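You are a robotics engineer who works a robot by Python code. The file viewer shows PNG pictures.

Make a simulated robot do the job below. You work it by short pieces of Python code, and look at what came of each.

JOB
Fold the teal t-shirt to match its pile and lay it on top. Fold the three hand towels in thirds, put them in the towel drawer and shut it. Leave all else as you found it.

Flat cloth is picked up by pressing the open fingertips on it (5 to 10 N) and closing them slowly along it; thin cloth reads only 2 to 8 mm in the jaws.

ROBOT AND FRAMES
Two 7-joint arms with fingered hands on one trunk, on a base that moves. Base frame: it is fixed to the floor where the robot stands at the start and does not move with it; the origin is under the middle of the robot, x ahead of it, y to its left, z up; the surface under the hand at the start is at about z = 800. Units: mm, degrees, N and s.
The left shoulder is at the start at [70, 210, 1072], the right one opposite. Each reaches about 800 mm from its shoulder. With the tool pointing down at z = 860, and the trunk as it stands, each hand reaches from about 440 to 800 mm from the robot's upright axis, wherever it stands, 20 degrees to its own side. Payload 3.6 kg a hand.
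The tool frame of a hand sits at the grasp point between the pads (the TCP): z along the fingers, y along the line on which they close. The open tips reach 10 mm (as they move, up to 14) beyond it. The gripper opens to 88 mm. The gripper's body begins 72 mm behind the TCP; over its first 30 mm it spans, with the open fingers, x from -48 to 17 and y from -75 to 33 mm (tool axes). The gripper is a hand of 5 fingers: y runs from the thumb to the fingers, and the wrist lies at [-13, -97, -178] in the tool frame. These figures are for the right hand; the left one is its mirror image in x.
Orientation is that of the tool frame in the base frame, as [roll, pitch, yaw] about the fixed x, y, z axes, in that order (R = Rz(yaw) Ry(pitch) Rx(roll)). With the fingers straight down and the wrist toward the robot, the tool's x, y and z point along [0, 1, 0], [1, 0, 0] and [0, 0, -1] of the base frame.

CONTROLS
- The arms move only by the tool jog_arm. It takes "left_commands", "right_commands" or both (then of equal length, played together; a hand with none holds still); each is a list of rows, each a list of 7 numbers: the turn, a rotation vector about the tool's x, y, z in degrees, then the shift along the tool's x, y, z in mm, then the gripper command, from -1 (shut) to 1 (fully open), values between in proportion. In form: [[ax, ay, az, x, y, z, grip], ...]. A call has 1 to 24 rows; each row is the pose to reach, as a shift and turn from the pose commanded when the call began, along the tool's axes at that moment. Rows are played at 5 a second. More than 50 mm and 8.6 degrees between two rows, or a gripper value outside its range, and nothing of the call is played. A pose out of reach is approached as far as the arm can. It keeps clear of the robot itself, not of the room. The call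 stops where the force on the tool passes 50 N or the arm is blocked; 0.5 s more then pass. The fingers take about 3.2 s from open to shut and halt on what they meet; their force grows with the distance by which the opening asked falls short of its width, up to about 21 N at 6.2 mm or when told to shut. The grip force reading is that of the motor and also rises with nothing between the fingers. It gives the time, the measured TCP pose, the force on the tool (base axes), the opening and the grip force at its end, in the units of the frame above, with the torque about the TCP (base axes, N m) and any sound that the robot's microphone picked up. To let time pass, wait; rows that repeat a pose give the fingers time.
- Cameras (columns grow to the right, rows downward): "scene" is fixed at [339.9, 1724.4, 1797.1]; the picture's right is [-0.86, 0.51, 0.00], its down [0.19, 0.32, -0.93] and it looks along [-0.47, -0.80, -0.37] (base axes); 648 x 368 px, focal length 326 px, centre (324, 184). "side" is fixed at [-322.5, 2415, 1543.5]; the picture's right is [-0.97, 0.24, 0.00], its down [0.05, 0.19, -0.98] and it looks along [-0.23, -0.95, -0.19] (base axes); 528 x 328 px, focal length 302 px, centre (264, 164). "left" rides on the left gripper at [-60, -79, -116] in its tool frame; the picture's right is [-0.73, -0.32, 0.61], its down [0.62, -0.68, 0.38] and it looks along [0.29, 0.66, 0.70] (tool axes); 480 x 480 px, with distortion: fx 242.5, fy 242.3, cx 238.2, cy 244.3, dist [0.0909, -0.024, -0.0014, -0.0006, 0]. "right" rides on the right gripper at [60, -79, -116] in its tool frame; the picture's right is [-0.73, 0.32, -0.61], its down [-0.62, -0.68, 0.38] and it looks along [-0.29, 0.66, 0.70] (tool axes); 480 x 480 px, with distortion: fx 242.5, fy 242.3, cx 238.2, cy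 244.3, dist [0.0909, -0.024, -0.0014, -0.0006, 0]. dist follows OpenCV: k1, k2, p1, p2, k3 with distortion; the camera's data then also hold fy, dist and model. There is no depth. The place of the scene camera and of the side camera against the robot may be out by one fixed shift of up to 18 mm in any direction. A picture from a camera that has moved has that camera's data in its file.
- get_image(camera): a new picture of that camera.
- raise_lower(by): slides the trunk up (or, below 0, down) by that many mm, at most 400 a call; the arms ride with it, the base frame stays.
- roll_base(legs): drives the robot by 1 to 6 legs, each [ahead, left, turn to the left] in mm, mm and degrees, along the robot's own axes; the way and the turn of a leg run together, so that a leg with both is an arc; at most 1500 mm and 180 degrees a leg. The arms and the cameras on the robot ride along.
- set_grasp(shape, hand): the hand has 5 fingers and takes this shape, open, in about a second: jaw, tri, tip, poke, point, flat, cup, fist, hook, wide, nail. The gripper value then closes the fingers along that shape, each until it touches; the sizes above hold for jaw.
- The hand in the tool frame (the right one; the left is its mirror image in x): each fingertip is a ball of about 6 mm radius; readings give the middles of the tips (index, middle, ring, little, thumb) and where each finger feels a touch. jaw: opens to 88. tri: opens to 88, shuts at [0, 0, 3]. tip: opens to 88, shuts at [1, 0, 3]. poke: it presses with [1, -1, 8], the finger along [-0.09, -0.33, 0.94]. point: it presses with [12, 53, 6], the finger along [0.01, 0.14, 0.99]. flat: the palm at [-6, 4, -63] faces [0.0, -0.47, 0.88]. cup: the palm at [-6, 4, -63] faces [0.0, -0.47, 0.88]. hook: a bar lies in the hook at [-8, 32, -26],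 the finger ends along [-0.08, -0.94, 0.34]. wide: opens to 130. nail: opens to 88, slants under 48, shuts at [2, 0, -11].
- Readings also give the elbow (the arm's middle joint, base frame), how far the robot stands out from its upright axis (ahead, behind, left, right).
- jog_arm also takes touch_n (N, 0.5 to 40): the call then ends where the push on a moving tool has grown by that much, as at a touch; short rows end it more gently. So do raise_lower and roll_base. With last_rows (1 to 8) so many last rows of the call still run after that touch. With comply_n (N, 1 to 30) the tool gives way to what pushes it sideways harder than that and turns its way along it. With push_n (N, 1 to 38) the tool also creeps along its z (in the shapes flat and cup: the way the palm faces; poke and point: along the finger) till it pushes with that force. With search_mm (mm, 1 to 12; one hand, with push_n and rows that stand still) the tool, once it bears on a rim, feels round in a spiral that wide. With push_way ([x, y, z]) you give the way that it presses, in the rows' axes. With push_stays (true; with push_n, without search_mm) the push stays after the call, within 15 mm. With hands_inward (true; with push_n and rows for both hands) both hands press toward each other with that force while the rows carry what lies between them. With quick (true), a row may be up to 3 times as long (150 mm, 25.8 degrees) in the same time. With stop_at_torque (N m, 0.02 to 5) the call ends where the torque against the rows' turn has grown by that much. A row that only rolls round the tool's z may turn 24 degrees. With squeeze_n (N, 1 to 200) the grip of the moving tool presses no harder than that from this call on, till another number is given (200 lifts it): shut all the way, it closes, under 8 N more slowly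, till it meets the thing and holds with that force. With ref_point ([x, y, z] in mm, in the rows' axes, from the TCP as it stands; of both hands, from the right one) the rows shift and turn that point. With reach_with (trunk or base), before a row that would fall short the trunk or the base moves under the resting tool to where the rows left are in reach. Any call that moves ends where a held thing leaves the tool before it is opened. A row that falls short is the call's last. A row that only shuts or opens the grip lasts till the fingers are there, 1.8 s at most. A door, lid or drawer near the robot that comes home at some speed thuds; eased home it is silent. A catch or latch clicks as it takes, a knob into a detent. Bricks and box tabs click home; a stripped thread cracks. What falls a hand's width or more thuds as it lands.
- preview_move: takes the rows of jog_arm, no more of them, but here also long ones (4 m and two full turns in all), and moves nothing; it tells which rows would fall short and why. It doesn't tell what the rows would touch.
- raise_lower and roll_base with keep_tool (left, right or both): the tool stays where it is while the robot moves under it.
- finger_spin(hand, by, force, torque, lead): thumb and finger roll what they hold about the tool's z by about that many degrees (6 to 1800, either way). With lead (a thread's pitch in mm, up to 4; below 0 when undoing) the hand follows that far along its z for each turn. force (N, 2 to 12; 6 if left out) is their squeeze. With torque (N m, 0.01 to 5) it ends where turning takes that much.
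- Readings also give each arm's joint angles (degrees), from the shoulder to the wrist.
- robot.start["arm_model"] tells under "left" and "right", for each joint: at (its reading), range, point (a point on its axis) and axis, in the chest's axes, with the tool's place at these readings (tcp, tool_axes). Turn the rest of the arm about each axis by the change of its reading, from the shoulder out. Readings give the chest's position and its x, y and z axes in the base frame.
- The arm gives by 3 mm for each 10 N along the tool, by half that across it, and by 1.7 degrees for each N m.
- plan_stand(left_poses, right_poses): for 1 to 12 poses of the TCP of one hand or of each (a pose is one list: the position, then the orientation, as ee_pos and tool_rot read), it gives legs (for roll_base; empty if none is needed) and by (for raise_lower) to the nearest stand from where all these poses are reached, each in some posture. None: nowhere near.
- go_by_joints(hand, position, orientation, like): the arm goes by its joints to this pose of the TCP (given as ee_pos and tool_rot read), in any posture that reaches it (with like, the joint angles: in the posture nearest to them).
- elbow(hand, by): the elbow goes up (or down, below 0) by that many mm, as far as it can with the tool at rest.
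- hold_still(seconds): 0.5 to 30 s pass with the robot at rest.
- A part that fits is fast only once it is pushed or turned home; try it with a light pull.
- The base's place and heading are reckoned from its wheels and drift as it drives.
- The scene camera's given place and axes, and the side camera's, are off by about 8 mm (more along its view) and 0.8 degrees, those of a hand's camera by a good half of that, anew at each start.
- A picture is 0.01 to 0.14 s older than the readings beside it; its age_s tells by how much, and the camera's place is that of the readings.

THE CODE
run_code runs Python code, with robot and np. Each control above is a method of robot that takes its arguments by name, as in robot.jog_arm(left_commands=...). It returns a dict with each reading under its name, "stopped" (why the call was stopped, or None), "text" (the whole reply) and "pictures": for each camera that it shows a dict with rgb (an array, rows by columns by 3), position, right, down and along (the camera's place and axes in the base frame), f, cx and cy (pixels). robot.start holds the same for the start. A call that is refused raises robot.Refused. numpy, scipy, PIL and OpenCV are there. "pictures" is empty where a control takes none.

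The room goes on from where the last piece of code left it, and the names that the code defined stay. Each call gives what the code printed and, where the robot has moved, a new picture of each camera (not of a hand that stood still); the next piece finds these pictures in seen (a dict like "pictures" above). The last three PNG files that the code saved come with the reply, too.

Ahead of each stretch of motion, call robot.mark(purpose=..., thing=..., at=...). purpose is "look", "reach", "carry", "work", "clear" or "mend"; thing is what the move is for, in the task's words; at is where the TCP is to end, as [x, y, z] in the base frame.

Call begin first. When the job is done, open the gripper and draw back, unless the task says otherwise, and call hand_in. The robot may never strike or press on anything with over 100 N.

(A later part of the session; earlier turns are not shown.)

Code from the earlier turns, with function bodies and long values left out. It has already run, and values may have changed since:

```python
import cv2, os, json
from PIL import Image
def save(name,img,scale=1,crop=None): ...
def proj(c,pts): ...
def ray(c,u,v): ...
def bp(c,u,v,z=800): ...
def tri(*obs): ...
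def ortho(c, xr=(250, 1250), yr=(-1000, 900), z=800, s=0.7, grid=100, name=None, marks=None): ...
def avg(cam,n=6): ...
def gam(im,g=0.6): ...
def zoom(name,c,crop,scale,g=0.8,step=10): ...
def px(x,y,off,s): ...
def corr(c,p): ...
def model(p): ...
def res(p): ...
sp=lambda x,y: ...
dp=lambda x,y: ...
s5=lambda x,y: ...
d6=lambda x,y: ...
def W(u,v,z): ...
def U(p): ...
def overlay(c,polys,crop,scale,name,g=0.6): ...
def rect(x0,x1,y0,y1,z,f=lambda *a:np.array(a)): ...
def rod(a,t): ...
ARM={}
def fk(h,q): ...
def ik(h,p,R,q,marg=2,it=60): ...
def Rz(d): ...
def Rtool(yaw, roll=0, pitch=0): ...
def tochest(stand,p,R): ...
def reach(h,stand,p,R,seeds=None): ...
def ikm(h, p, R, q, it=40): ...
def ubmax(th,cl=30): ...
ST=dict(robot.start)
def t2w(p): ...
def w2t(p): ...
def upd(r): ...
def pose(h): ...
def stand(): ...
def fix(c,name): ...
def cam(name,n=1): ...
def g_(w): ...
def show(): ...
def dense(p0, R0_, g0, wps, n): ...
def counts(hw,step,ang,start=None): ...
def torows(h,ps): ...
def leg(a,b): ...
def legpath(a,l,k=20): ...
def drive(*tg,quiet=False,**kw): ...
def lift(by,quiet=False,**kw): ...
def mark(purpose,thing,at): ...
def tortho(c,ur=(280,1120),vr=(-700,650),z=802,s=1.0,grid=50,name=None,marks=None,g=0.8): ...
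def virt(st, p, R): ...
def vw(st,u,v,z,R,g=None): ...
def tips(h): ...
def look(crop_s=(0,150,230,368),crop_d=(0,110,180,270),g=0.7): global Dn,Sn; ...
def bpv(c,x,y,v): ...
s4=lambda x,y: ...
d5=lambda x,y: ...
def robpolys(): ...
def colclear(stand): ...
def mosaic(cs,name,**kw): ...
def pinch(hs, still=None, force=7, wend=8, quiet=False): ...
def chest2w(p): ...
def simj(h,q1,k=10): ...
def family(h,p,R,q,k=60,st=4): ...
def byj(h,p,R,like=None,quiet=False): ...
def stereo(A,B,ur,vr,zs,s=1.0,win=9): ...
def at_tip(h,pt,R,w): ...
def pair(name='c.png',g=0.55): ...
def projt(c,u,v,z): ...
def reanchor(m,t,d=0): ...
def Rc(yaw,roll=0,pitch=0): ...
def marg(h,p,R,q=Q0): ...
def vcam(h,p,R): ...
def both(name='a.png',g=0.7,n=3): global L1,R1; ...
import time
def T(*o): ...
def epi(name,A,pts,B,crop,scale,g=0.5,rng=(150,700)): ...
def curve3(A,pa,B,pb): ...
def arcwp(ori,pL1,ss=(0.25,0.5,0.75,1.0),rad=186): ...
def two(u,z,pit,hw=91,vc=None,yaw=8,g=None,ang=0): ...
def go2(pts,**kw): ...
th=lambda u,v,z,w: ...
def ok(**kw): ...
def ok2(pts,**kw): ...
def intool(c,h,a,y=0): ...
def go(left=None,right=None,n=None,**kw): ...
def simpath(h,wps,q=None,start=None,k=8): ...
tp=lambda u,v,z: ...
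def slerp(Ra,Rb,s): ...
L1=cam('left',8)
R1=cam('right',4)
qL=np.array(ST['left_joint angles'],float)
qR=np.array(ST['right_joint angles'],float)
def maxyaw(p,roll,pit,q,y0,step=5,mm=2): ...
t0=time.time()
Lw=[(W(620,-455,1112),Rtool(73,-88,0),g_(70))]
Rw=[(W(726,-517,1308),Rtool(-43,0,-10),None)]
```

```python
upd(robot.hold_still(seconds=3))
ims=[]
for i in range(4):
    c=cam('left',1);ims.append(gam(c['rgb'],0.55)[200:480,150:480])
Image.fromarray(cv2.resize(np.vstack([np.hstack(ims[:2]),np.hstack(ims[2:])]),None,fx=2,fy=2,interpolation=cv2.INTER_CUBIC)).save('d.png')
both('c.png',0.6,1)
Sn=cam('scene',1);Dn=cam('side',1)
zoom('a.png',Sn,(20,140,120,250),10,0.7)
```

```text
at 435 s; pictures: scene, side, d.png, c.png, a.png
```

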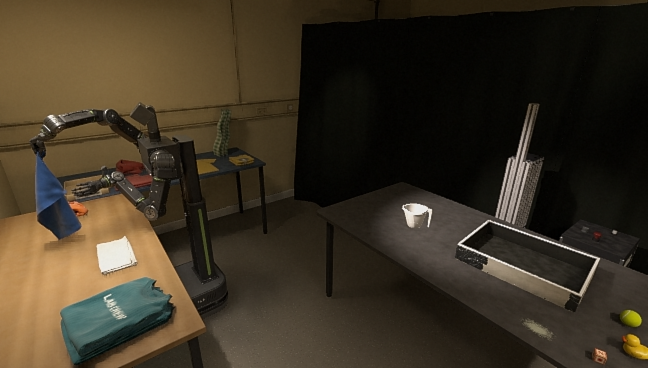

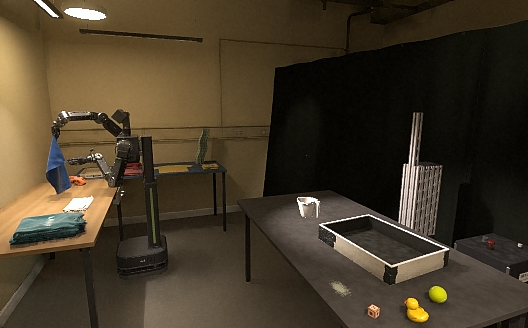

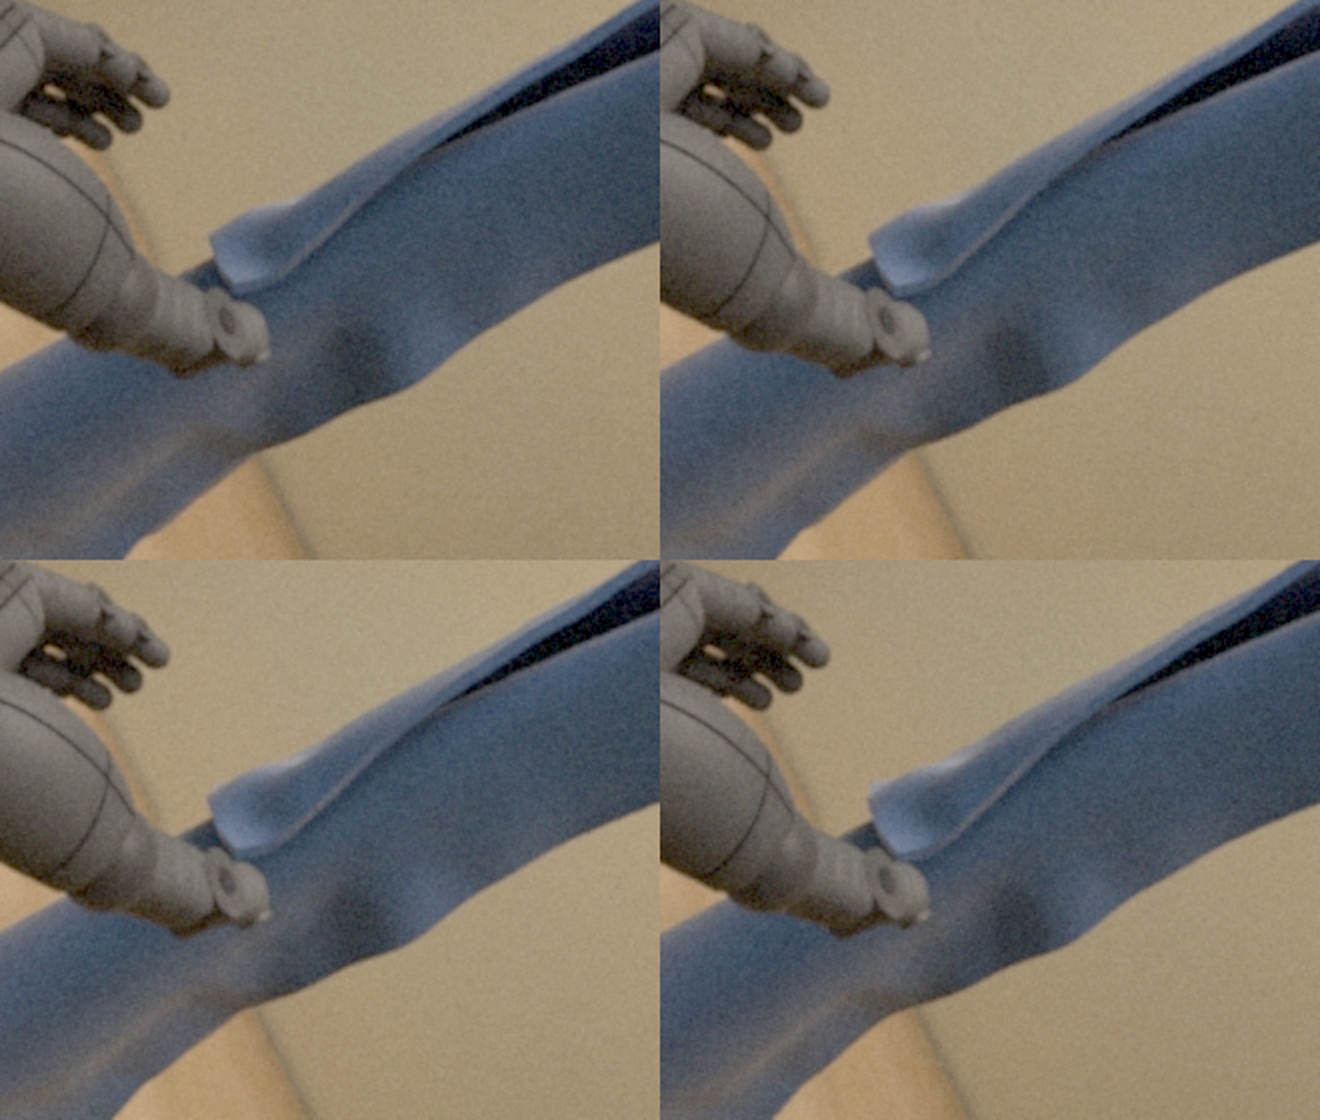

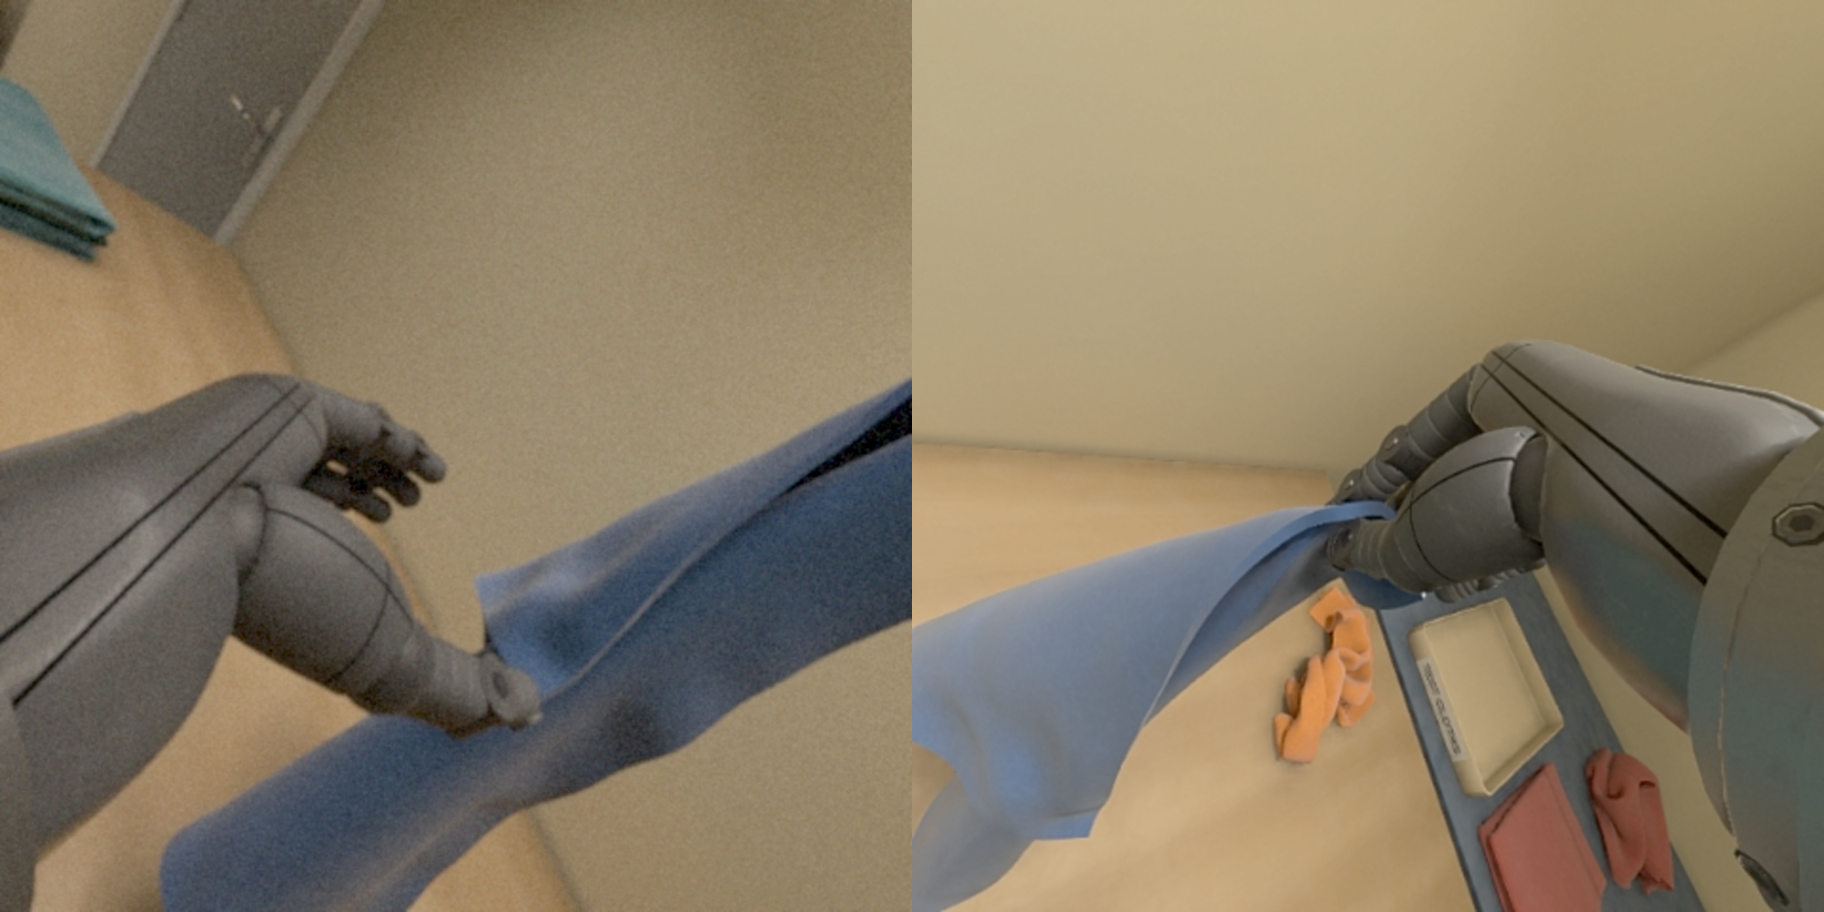

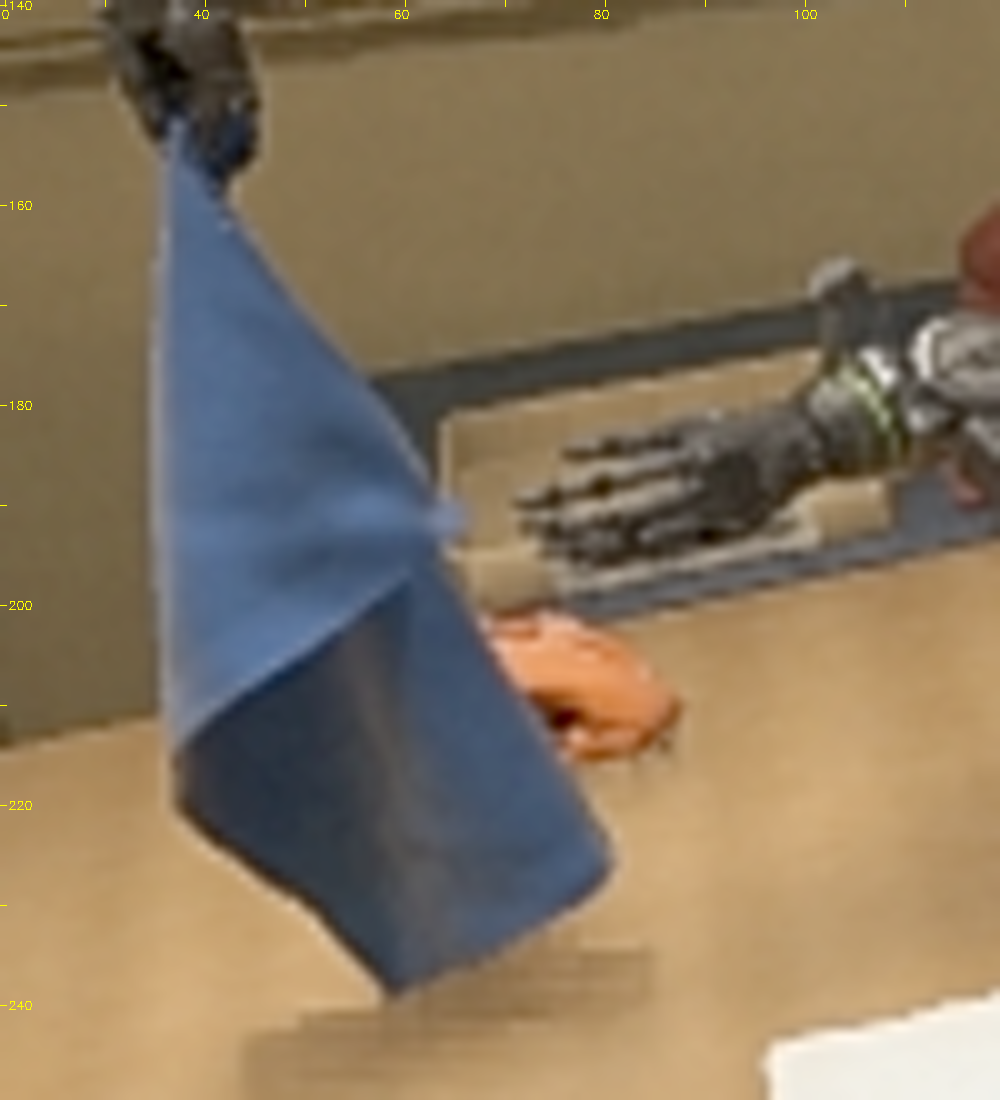

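```python
upd(robot.hold_still(seconds=8))
ims=[];CL=[];CR=[]
for i in range(6):
    c=cam('left',1);r=cam('right',1);CL.append(c);CR.append(r)
    ims.append(np.hstack([gam(c['rgb'],0.55)[220:440,180:480],gam(r['rgb'],0.6)[260:480,0:260]]))
    print(c.get('age_s'))
Image.fromarray(cv2.resize(np.vstack([np.hstack(ims[i:i+2]) for i in(0,2,4)]),None,fx=1.6,fy=1.6,interpolation=cv2.INTER_CUBIC)).save('d.png')
```

```text
0.084
0.084
0.084
0.084
0.084
0.084
at 443 s; pictures: scene, side, d.png
```

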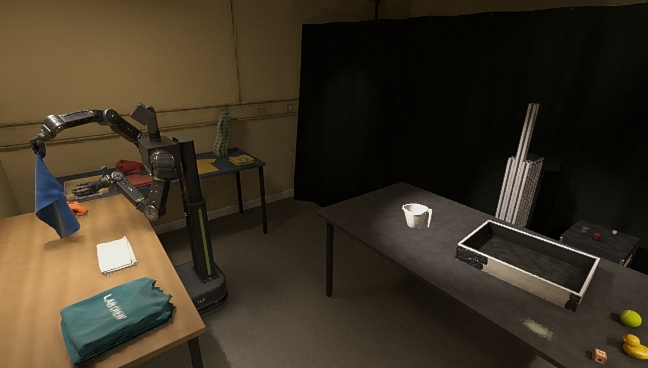

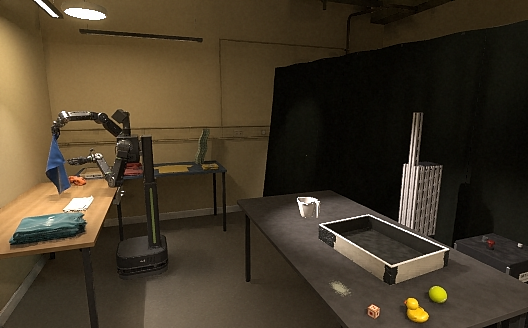

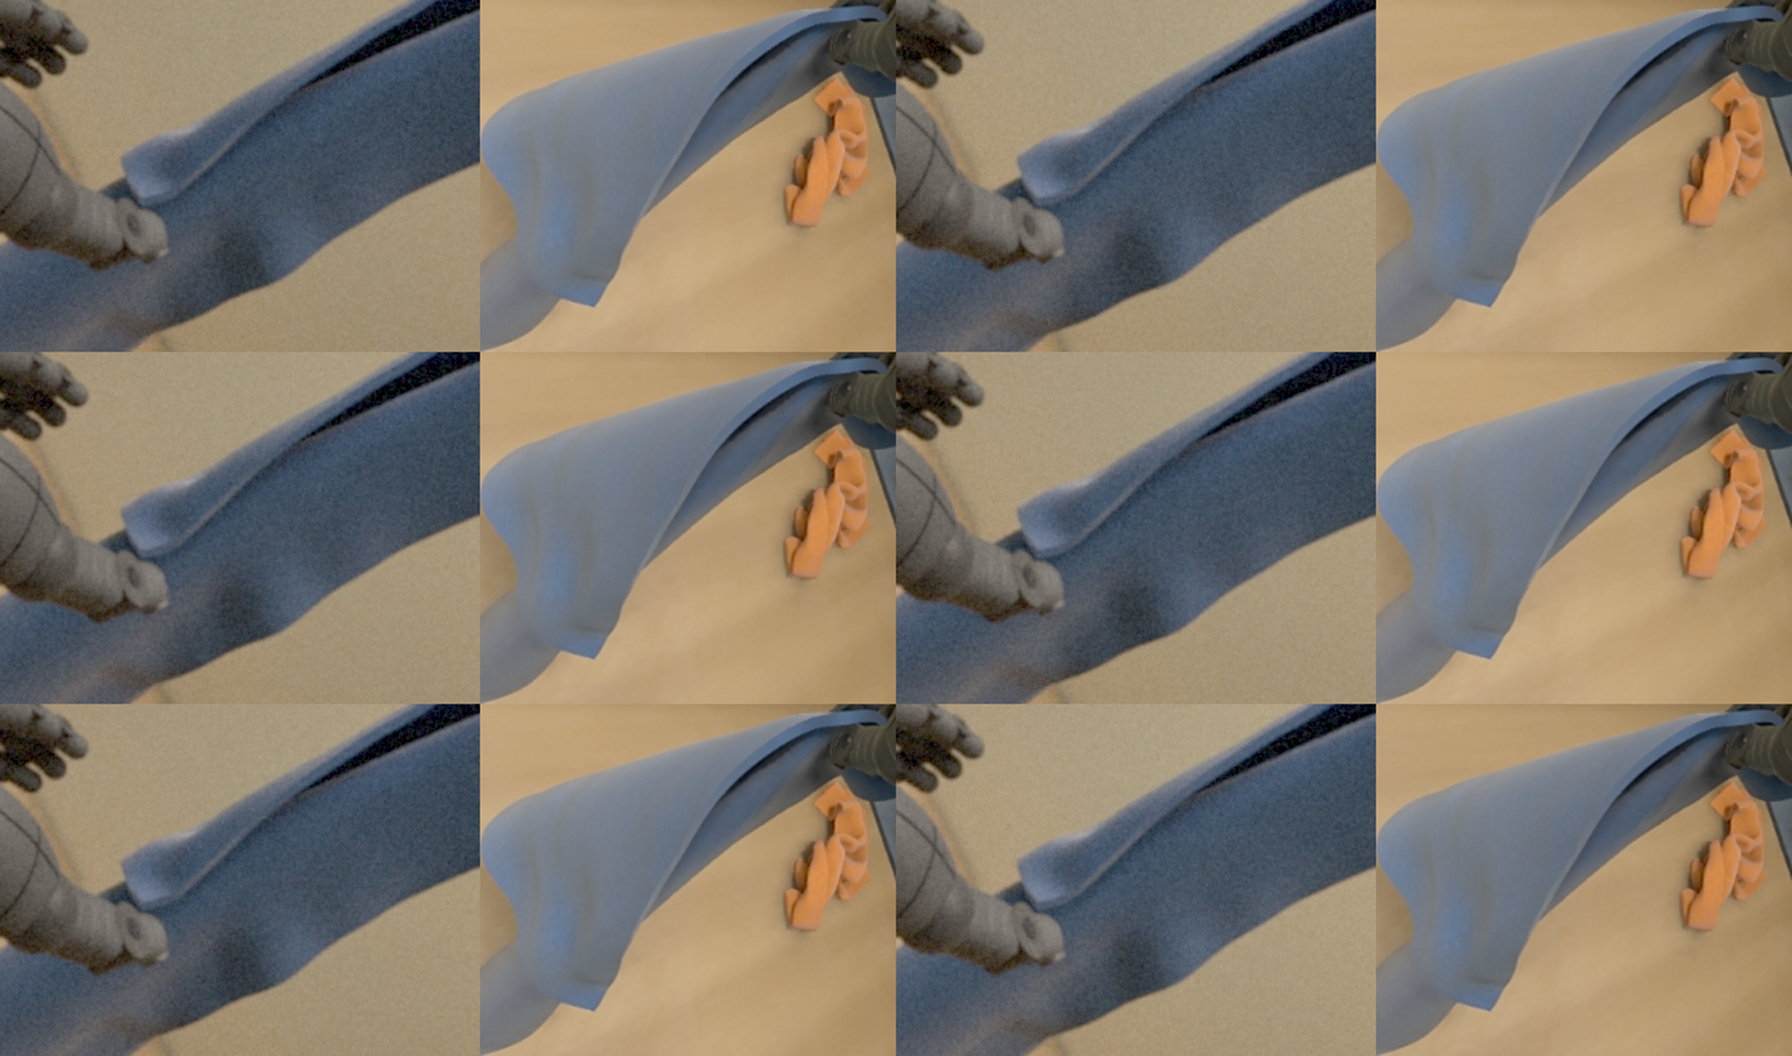

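```python
both('c.png',0.6,4)
Sn=cam('scene',2)
zoom('a.png',L1,(200,220,440,440),5,0.5);zoom('b.png',R1,(0,260,240,480),5,0.6)
zoom('c.png',Sn,(20,140,120,250),10,0.7)
```

```text
at 443 s; pictures: a.png, b.png, c.png
```

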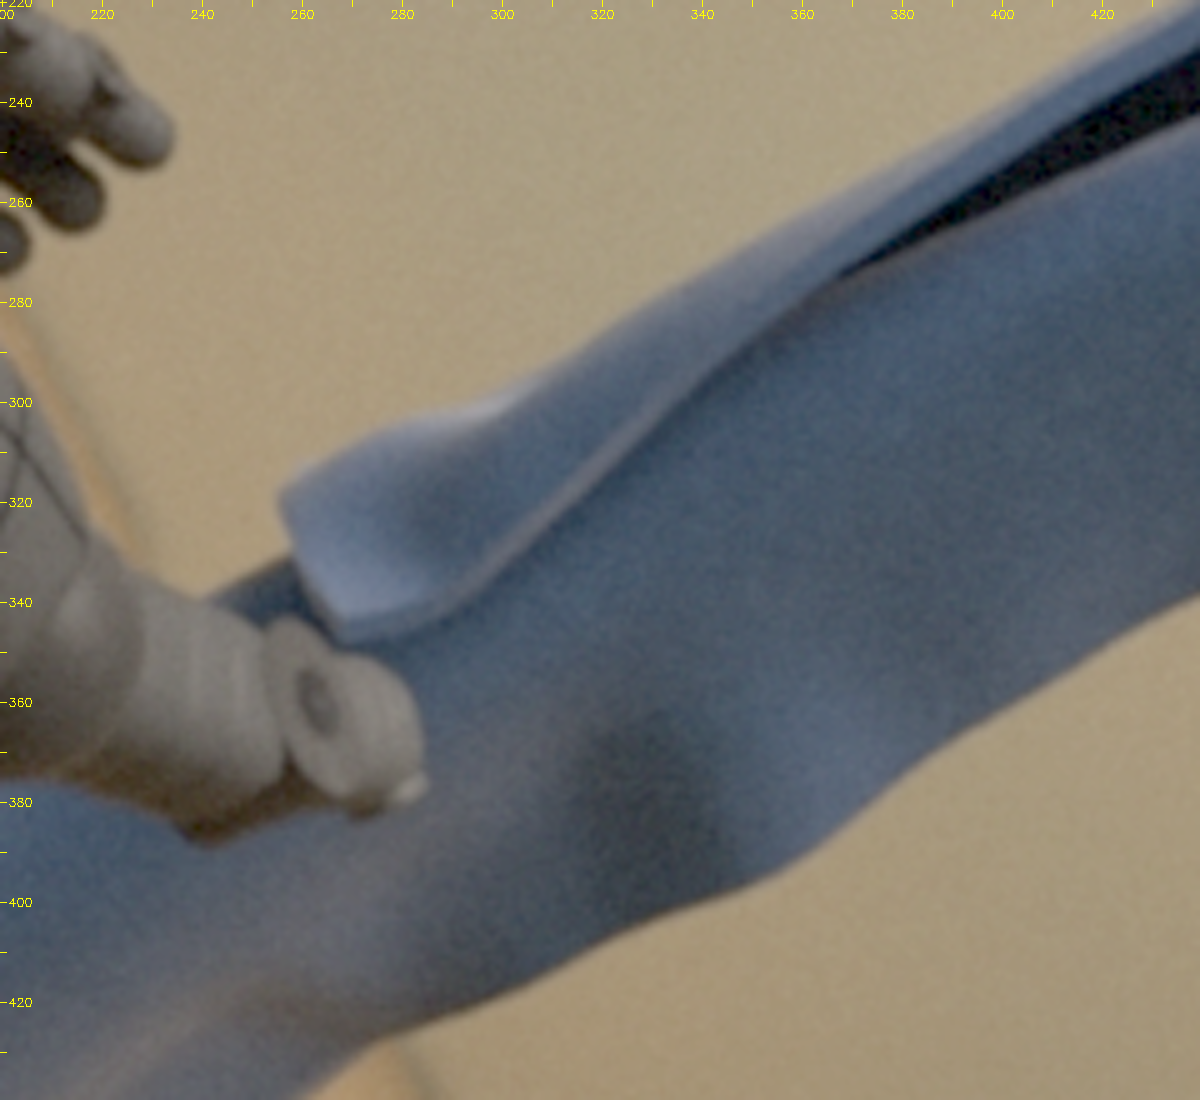

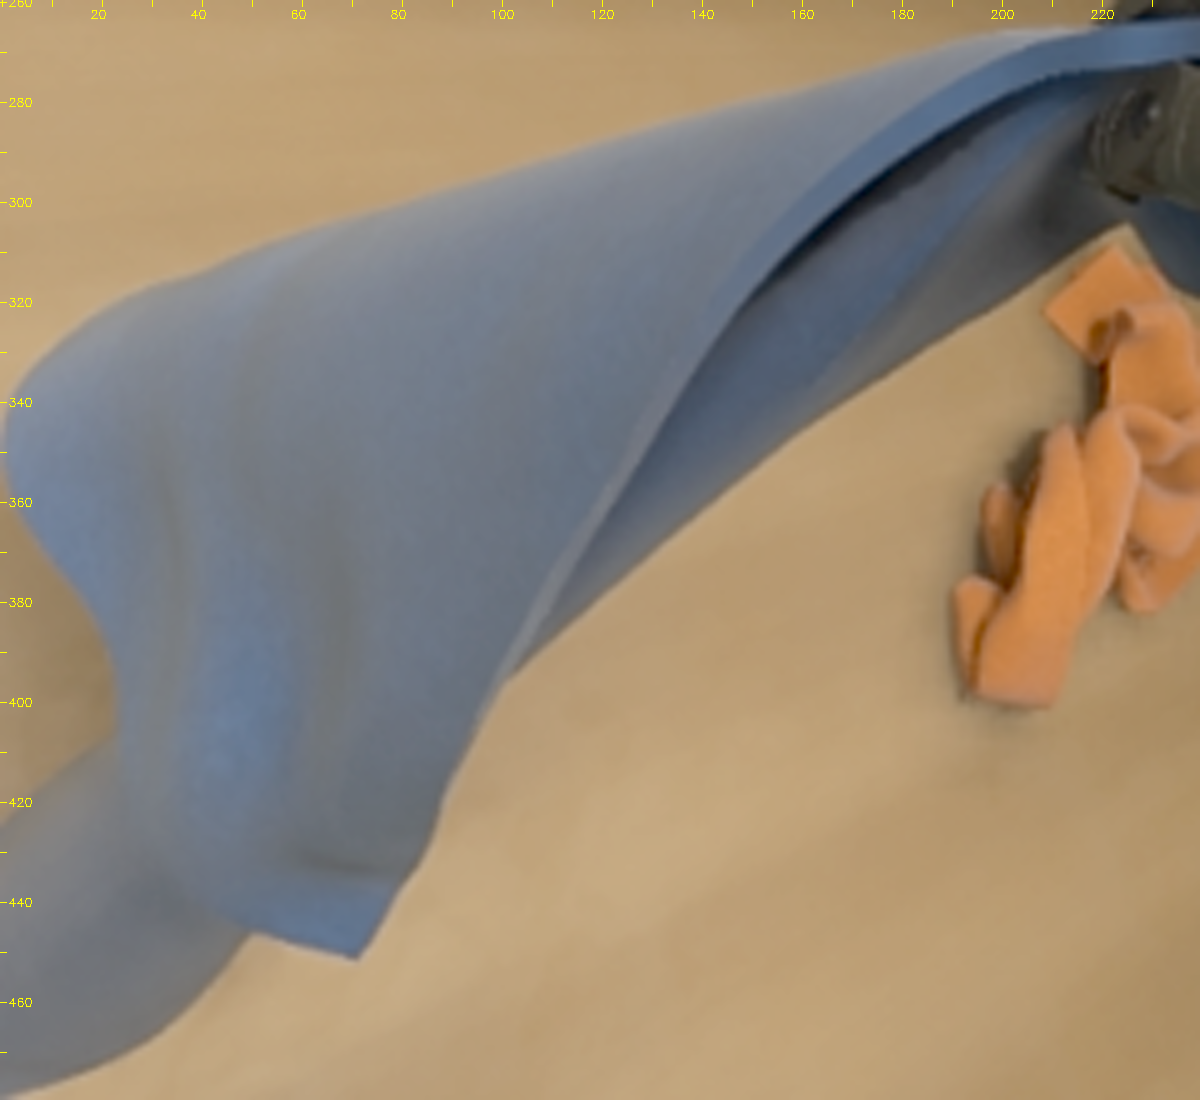

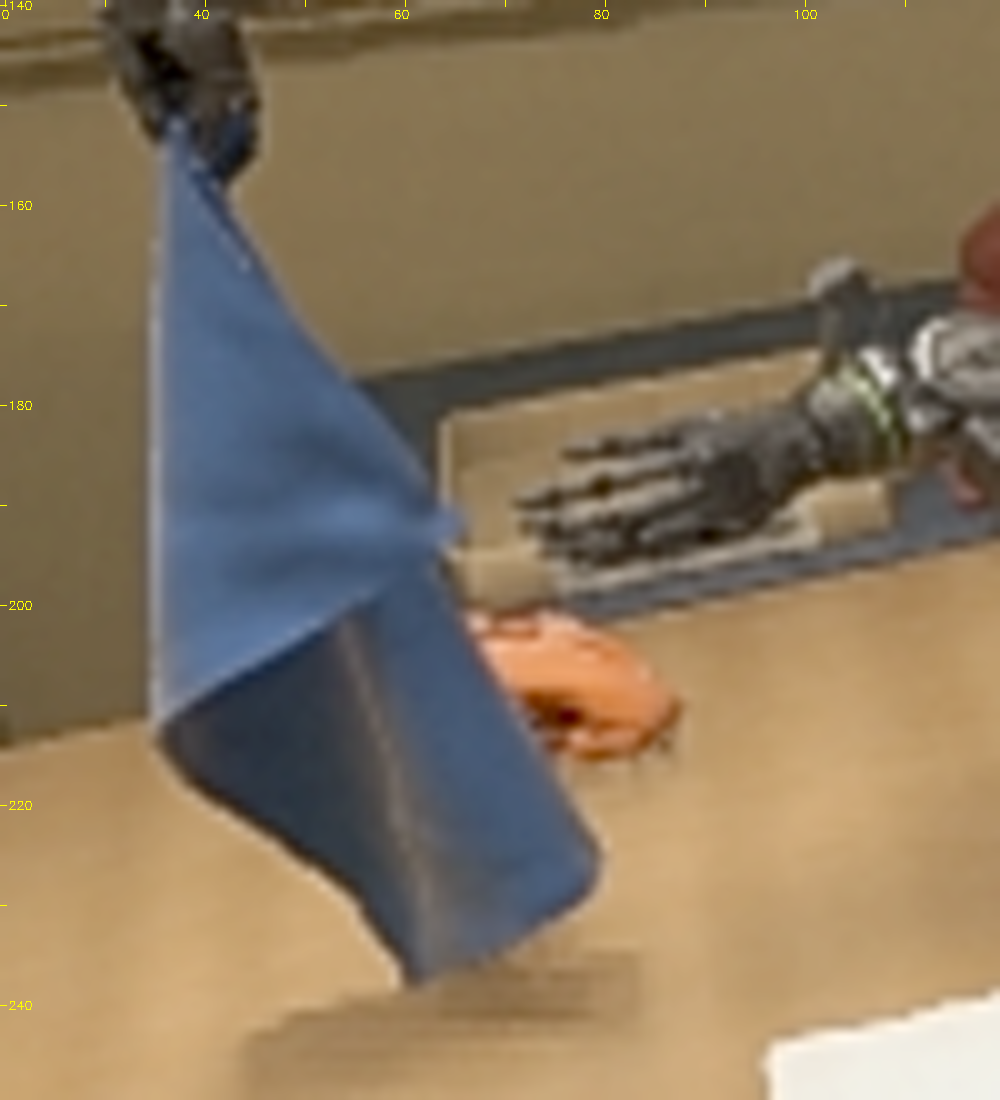

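```python
print('A',T((L1,268,346),(R1,71,451)),T((L1,268,346),(Sn,66.5,192)))
DA_R=[(71,451),(79,438),(85,429),(89,417),(97,400),(110,378),(130,346),(150,315),(175,290),(200,274)]
curve3(L1,[(280,345),(290,340),(305,328),(320,313),(340,294),(370,272),(400,251),(435,231)],R1,DA_R)
print('bottom')
AB_R=[(71,451),(50,446),(38,438),(27,424),(23,405),(21,386),(12,372),(2,356),(1,342)]
curve3(L1,[(262,338),(258,328),(255,320)],R1,AB_R)
for a in AB_R:
    print(a,[U(bp(R1,*a,z)).round()[:2].tolist() for z in(1090,1070,1050)])
print('scene bottom edge')
curve3(R1,AB_R[1:],Sn,[(66.5,193),(62,196),(55,200.5),(48,204.5),(40,209),(35.5,213)])
print('pleat front')
for a in[(63,197),(66,203),(70,210),(60,186)]:print(a,[U(bp(Sn,*a,z)).round().tolist() for z in (1100,1070,1040)])
```

```text
A (array([ 664.8, -486.9, 1089.4]), array([0.4, 0.4])) (array([ 668.1, -485.7, 1085.1]), array([2.3, 2.3]))
(280, 345) [ 77. 442.] [ 670. -490. 1096.] 0.0
(290, 340) [ 81. 436.] [ 673. -491. 1103.] 0.0
(305, 328) [ 84. 430.] [ 677. -490. 1117.] 0.0
(320, 313) [ 86. 426.] [ 680. -487. 1132.] 0.0
(340, 294) [ 89. 417.] [ 685. -484. 1151.] 0.0
(370, 272) [ 97. 399.] [ 694. -483. 1176.] 0.0
(400, 251) [107. 383.] [ 702. -482. 1200.] 0.0
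(435, 231) [122. 359.] [ 711. -483. 1225.] 0.0
bottom
(262, 338) [ 57. 448.] [ 672. -479. 1085.] 0.0
(258, 328) [ 43. 441.] [ 681. -470. 1081.] 0.0
(255, 320) [  2. 356.] [ 771. -449. 1037.] 0.0
(71, 451) [[665.0, -487.0], [663.0, -492.0], [662.0, -497.0]]
(50, 446) [[676.0, -473.0], [675.0, -477.0], [674.0, -481.0]]
(38, 438) [[685.0, -465.0], [685.0, -469.0], [685.0, -473.0]]
(27, 424) [[699.0, -458.0], [699.0, -462.0], [700.0, -465.0]]
(23, 405) [[714.0, -456.0], [716.0, -459.0], [717.0, -462.0]]
(21, 386) [[730.0, -455.0], [732.0, -458.0], [735.0, -461.0]]
(12, 372) [[744.0, -449.0], [747.0, -452.0], [750.0, -454.0]]
(2, 356) [[759.0, -443.0], [764.0, -445.0], [768.0, -447.0]]
(1, 342) [[772.0, -442.0], [777.0, -444.0], [782.0, -447.0]]
scene bottom edge
(50, 446) [ 65. 194.] [ 675. -476. 1077.] 0.0
(38, 438) [ 63. 195.] [ 685. -468. 1074.] 0.1
(27, 424) [ 60. 197.] [ 700. -462. 1068.] 0.2
(23, 405) [ 56. 200.] [ 717. -461. 1060.] 0.2
(21, 386) [ 53. 202.] [ 735. -461. 1052.] 0.0
(12, 372) [ 49. 204.] [ 751. -455. 1047.] 0.1
(2, 356) [ 45. 206.] [ 770. -448. 1041.] 0.1
(1, 342) [ 41. 208.] [ 786. -448. 1033.] 0.1
pleat front
(63, 197) [[680.0, -365.0, 1100.0], [686.0, -452.0, 1070.0], [692.0, -540.0, 1040.0]]
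(66, 203) [[668.0, -266.0, 1100.0], [674.0, -350.0, 1070.0], [680.0, -433.0, 1040.0]]
(70, 210) [[655.0, -159.0, 1100.0], [660.0, -238.0, 1070.0], [665.0, -317.0, 1040.0]]
(60, 186) [[691.0, -560.0, 1100.0], [698.0, -656.0, 1070.0], [705.0, -752.0, 1040.0]]
at 443 s; pictures: none, as the robot has not moved
```

```python
def th(pt,R,w): return (W(*pt)-R@np.array([0,-(w/2+6),2.]),R,g_(w))
for yw in(84,81,78,75):
    Rg=Rtool(yw,-90,0)
    wp=[th((655,-522,1103),slerp(pose('left')[1],Rg,0.6),64),th((685,-519,1102),Rg,58),th((692,-494,1102),Rg,34)]
    r=ok(left=wp);print(yw,r,[U(w[0]).round().tolist() for w in wp])
    if r:break
if r:
    mark('mend','blue hand towel',wp[-1][0])
    go(left=wp,n=[4,4,5])
    both('c.png',0.55,2);Sn=cam('scene',2);zoom('a.png',Sn,(20,140,120,250),10,0.7)
```

```text
left hand would fall short: row 2, 3, 4 (row 2: the arm would meet the robot's body; short by 16.0 mm and 2.0 degrees; the last pose is in reach with the trunk moved by 100.0 mm; with reach_with the robot looks for a place from which the rows are in reach)
84 False [[660.0, -484.0, 1103.0], [687.0, -484.0, 1102.0], [692.0, -471.0, 1102.0]]
left hand would fall short: row 2, 3 (row 2: the arm would meet the robot's body; short by 6.0 mm and 1.0 degrees; the last pose is in reach with the trunk moved by 50.0 mm; with reach_with the robot looks for a place from which the rows are in reach)
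81 False [[661.0, -484.0, 1103.0], [688.0, -484.0, 1102.0], [694.0, -471.0, 1102.0]]
78 True [[662.0, -485.0, 1103.0], [690.0, -484.0, 1102.0], [695.0, -471.0, 1102.0]]
t 446.2 stopped None stand [ 126.4 -488.6    0.2 1221.4]
left [ 695.1 -470.2 1101.8] yaw 78 z [0.98, -0.21, -0.0] F [2.9 1.  0.6] w 23.6 gf 5.4 q [24, -4, -46, 104, -67, -81, 146]
right [ 726.1 -516.6 1308.6] yaw -43 z [0.13, -0.12, -0.98] F [-0.4 -0.1 -1.4] w 0.0 gf 20.9 q [145, -15, -146, 55, 124, -81, 84]
at 448 s; pictures: scene, left, side, c.png, a.png
```

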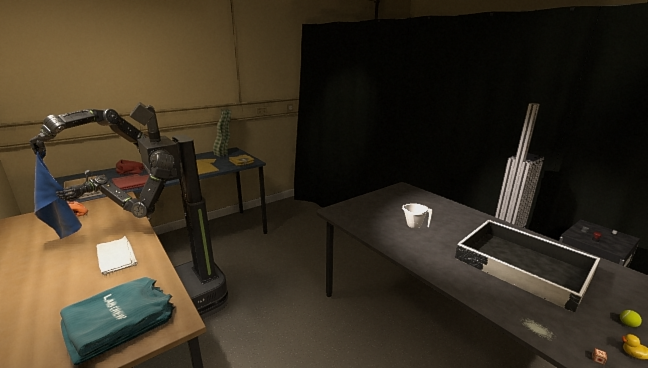

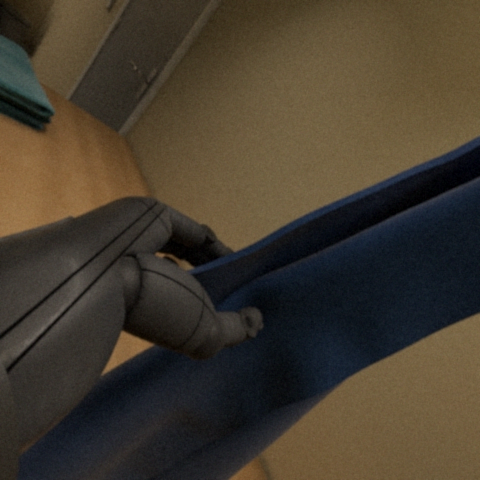

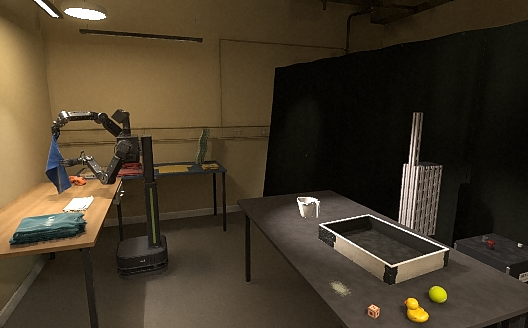

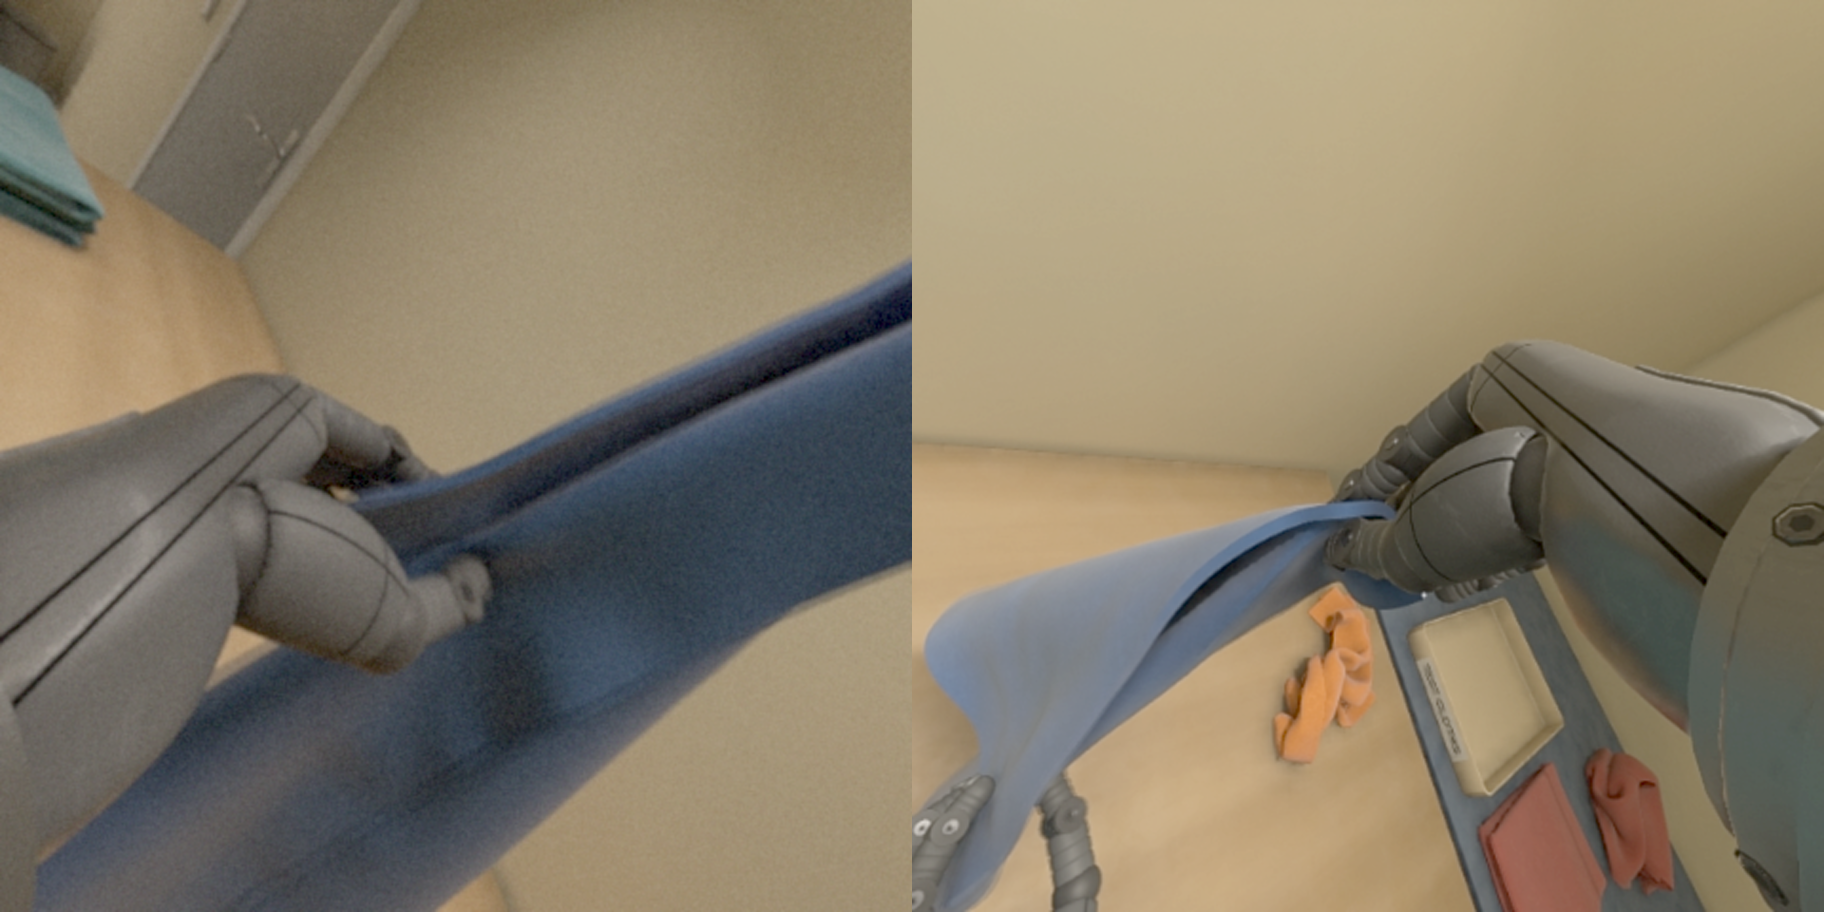

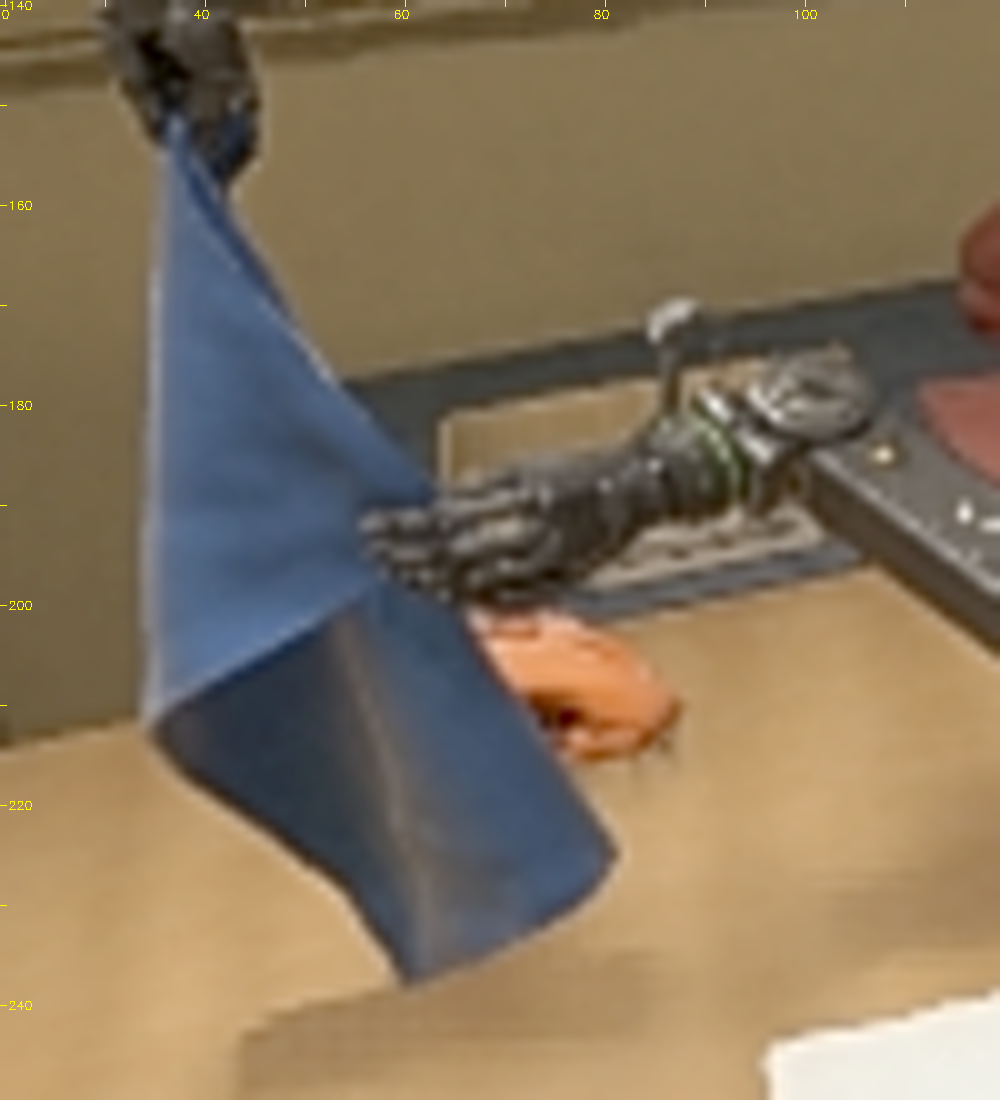

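```python
for a in[(190,267),(210,262),(232,254),(270,235),(320,208)]:print(a,[intool(L1,'left',a,y).tolist() for y in(5,12)])
print(ST['left_fingertips'],{k:v for k,v in ST.items() if 'touch' in k})
zoom('a.png',L1,(140,190,340,390),6,0.45);zoom('b.png',R1,(0,340,140,480),7,0.7)
```

```text
(190, 267) [[-2.0, 5.0, -39.0], [3.0, 12.0, -32.0]]
(210, 262) [[-10.0, 5.0, -32.0], [-5.0, 12.0, -25.0]]
(232, 254) [[-20.0, 5.0, -25.0], [-17.0, 12.0, -18.0]]
(270, 235) [[-41.0, 5.0, -17.0], [-39.0, 12.0, -9.0]]
(320, 208) [[-68.0, 5.0, -8.0], [-69.0, 12.0, 1.0]]
[[-5.6, 14.3, 1.9], [8.3, 18.2, 2.0], [22.6, 17.2, -0.8], [35.9, 18.1, -9.5], [-2.0, -5.8, -1.3]] {'left_touch': [[-7.5, 11.8, 9.0], None, None, None, None], 'right_touch': [[7.7, 12.5, 9.4], None, None, None, None]}
at 448 s; pictures: a.png, b.png
```

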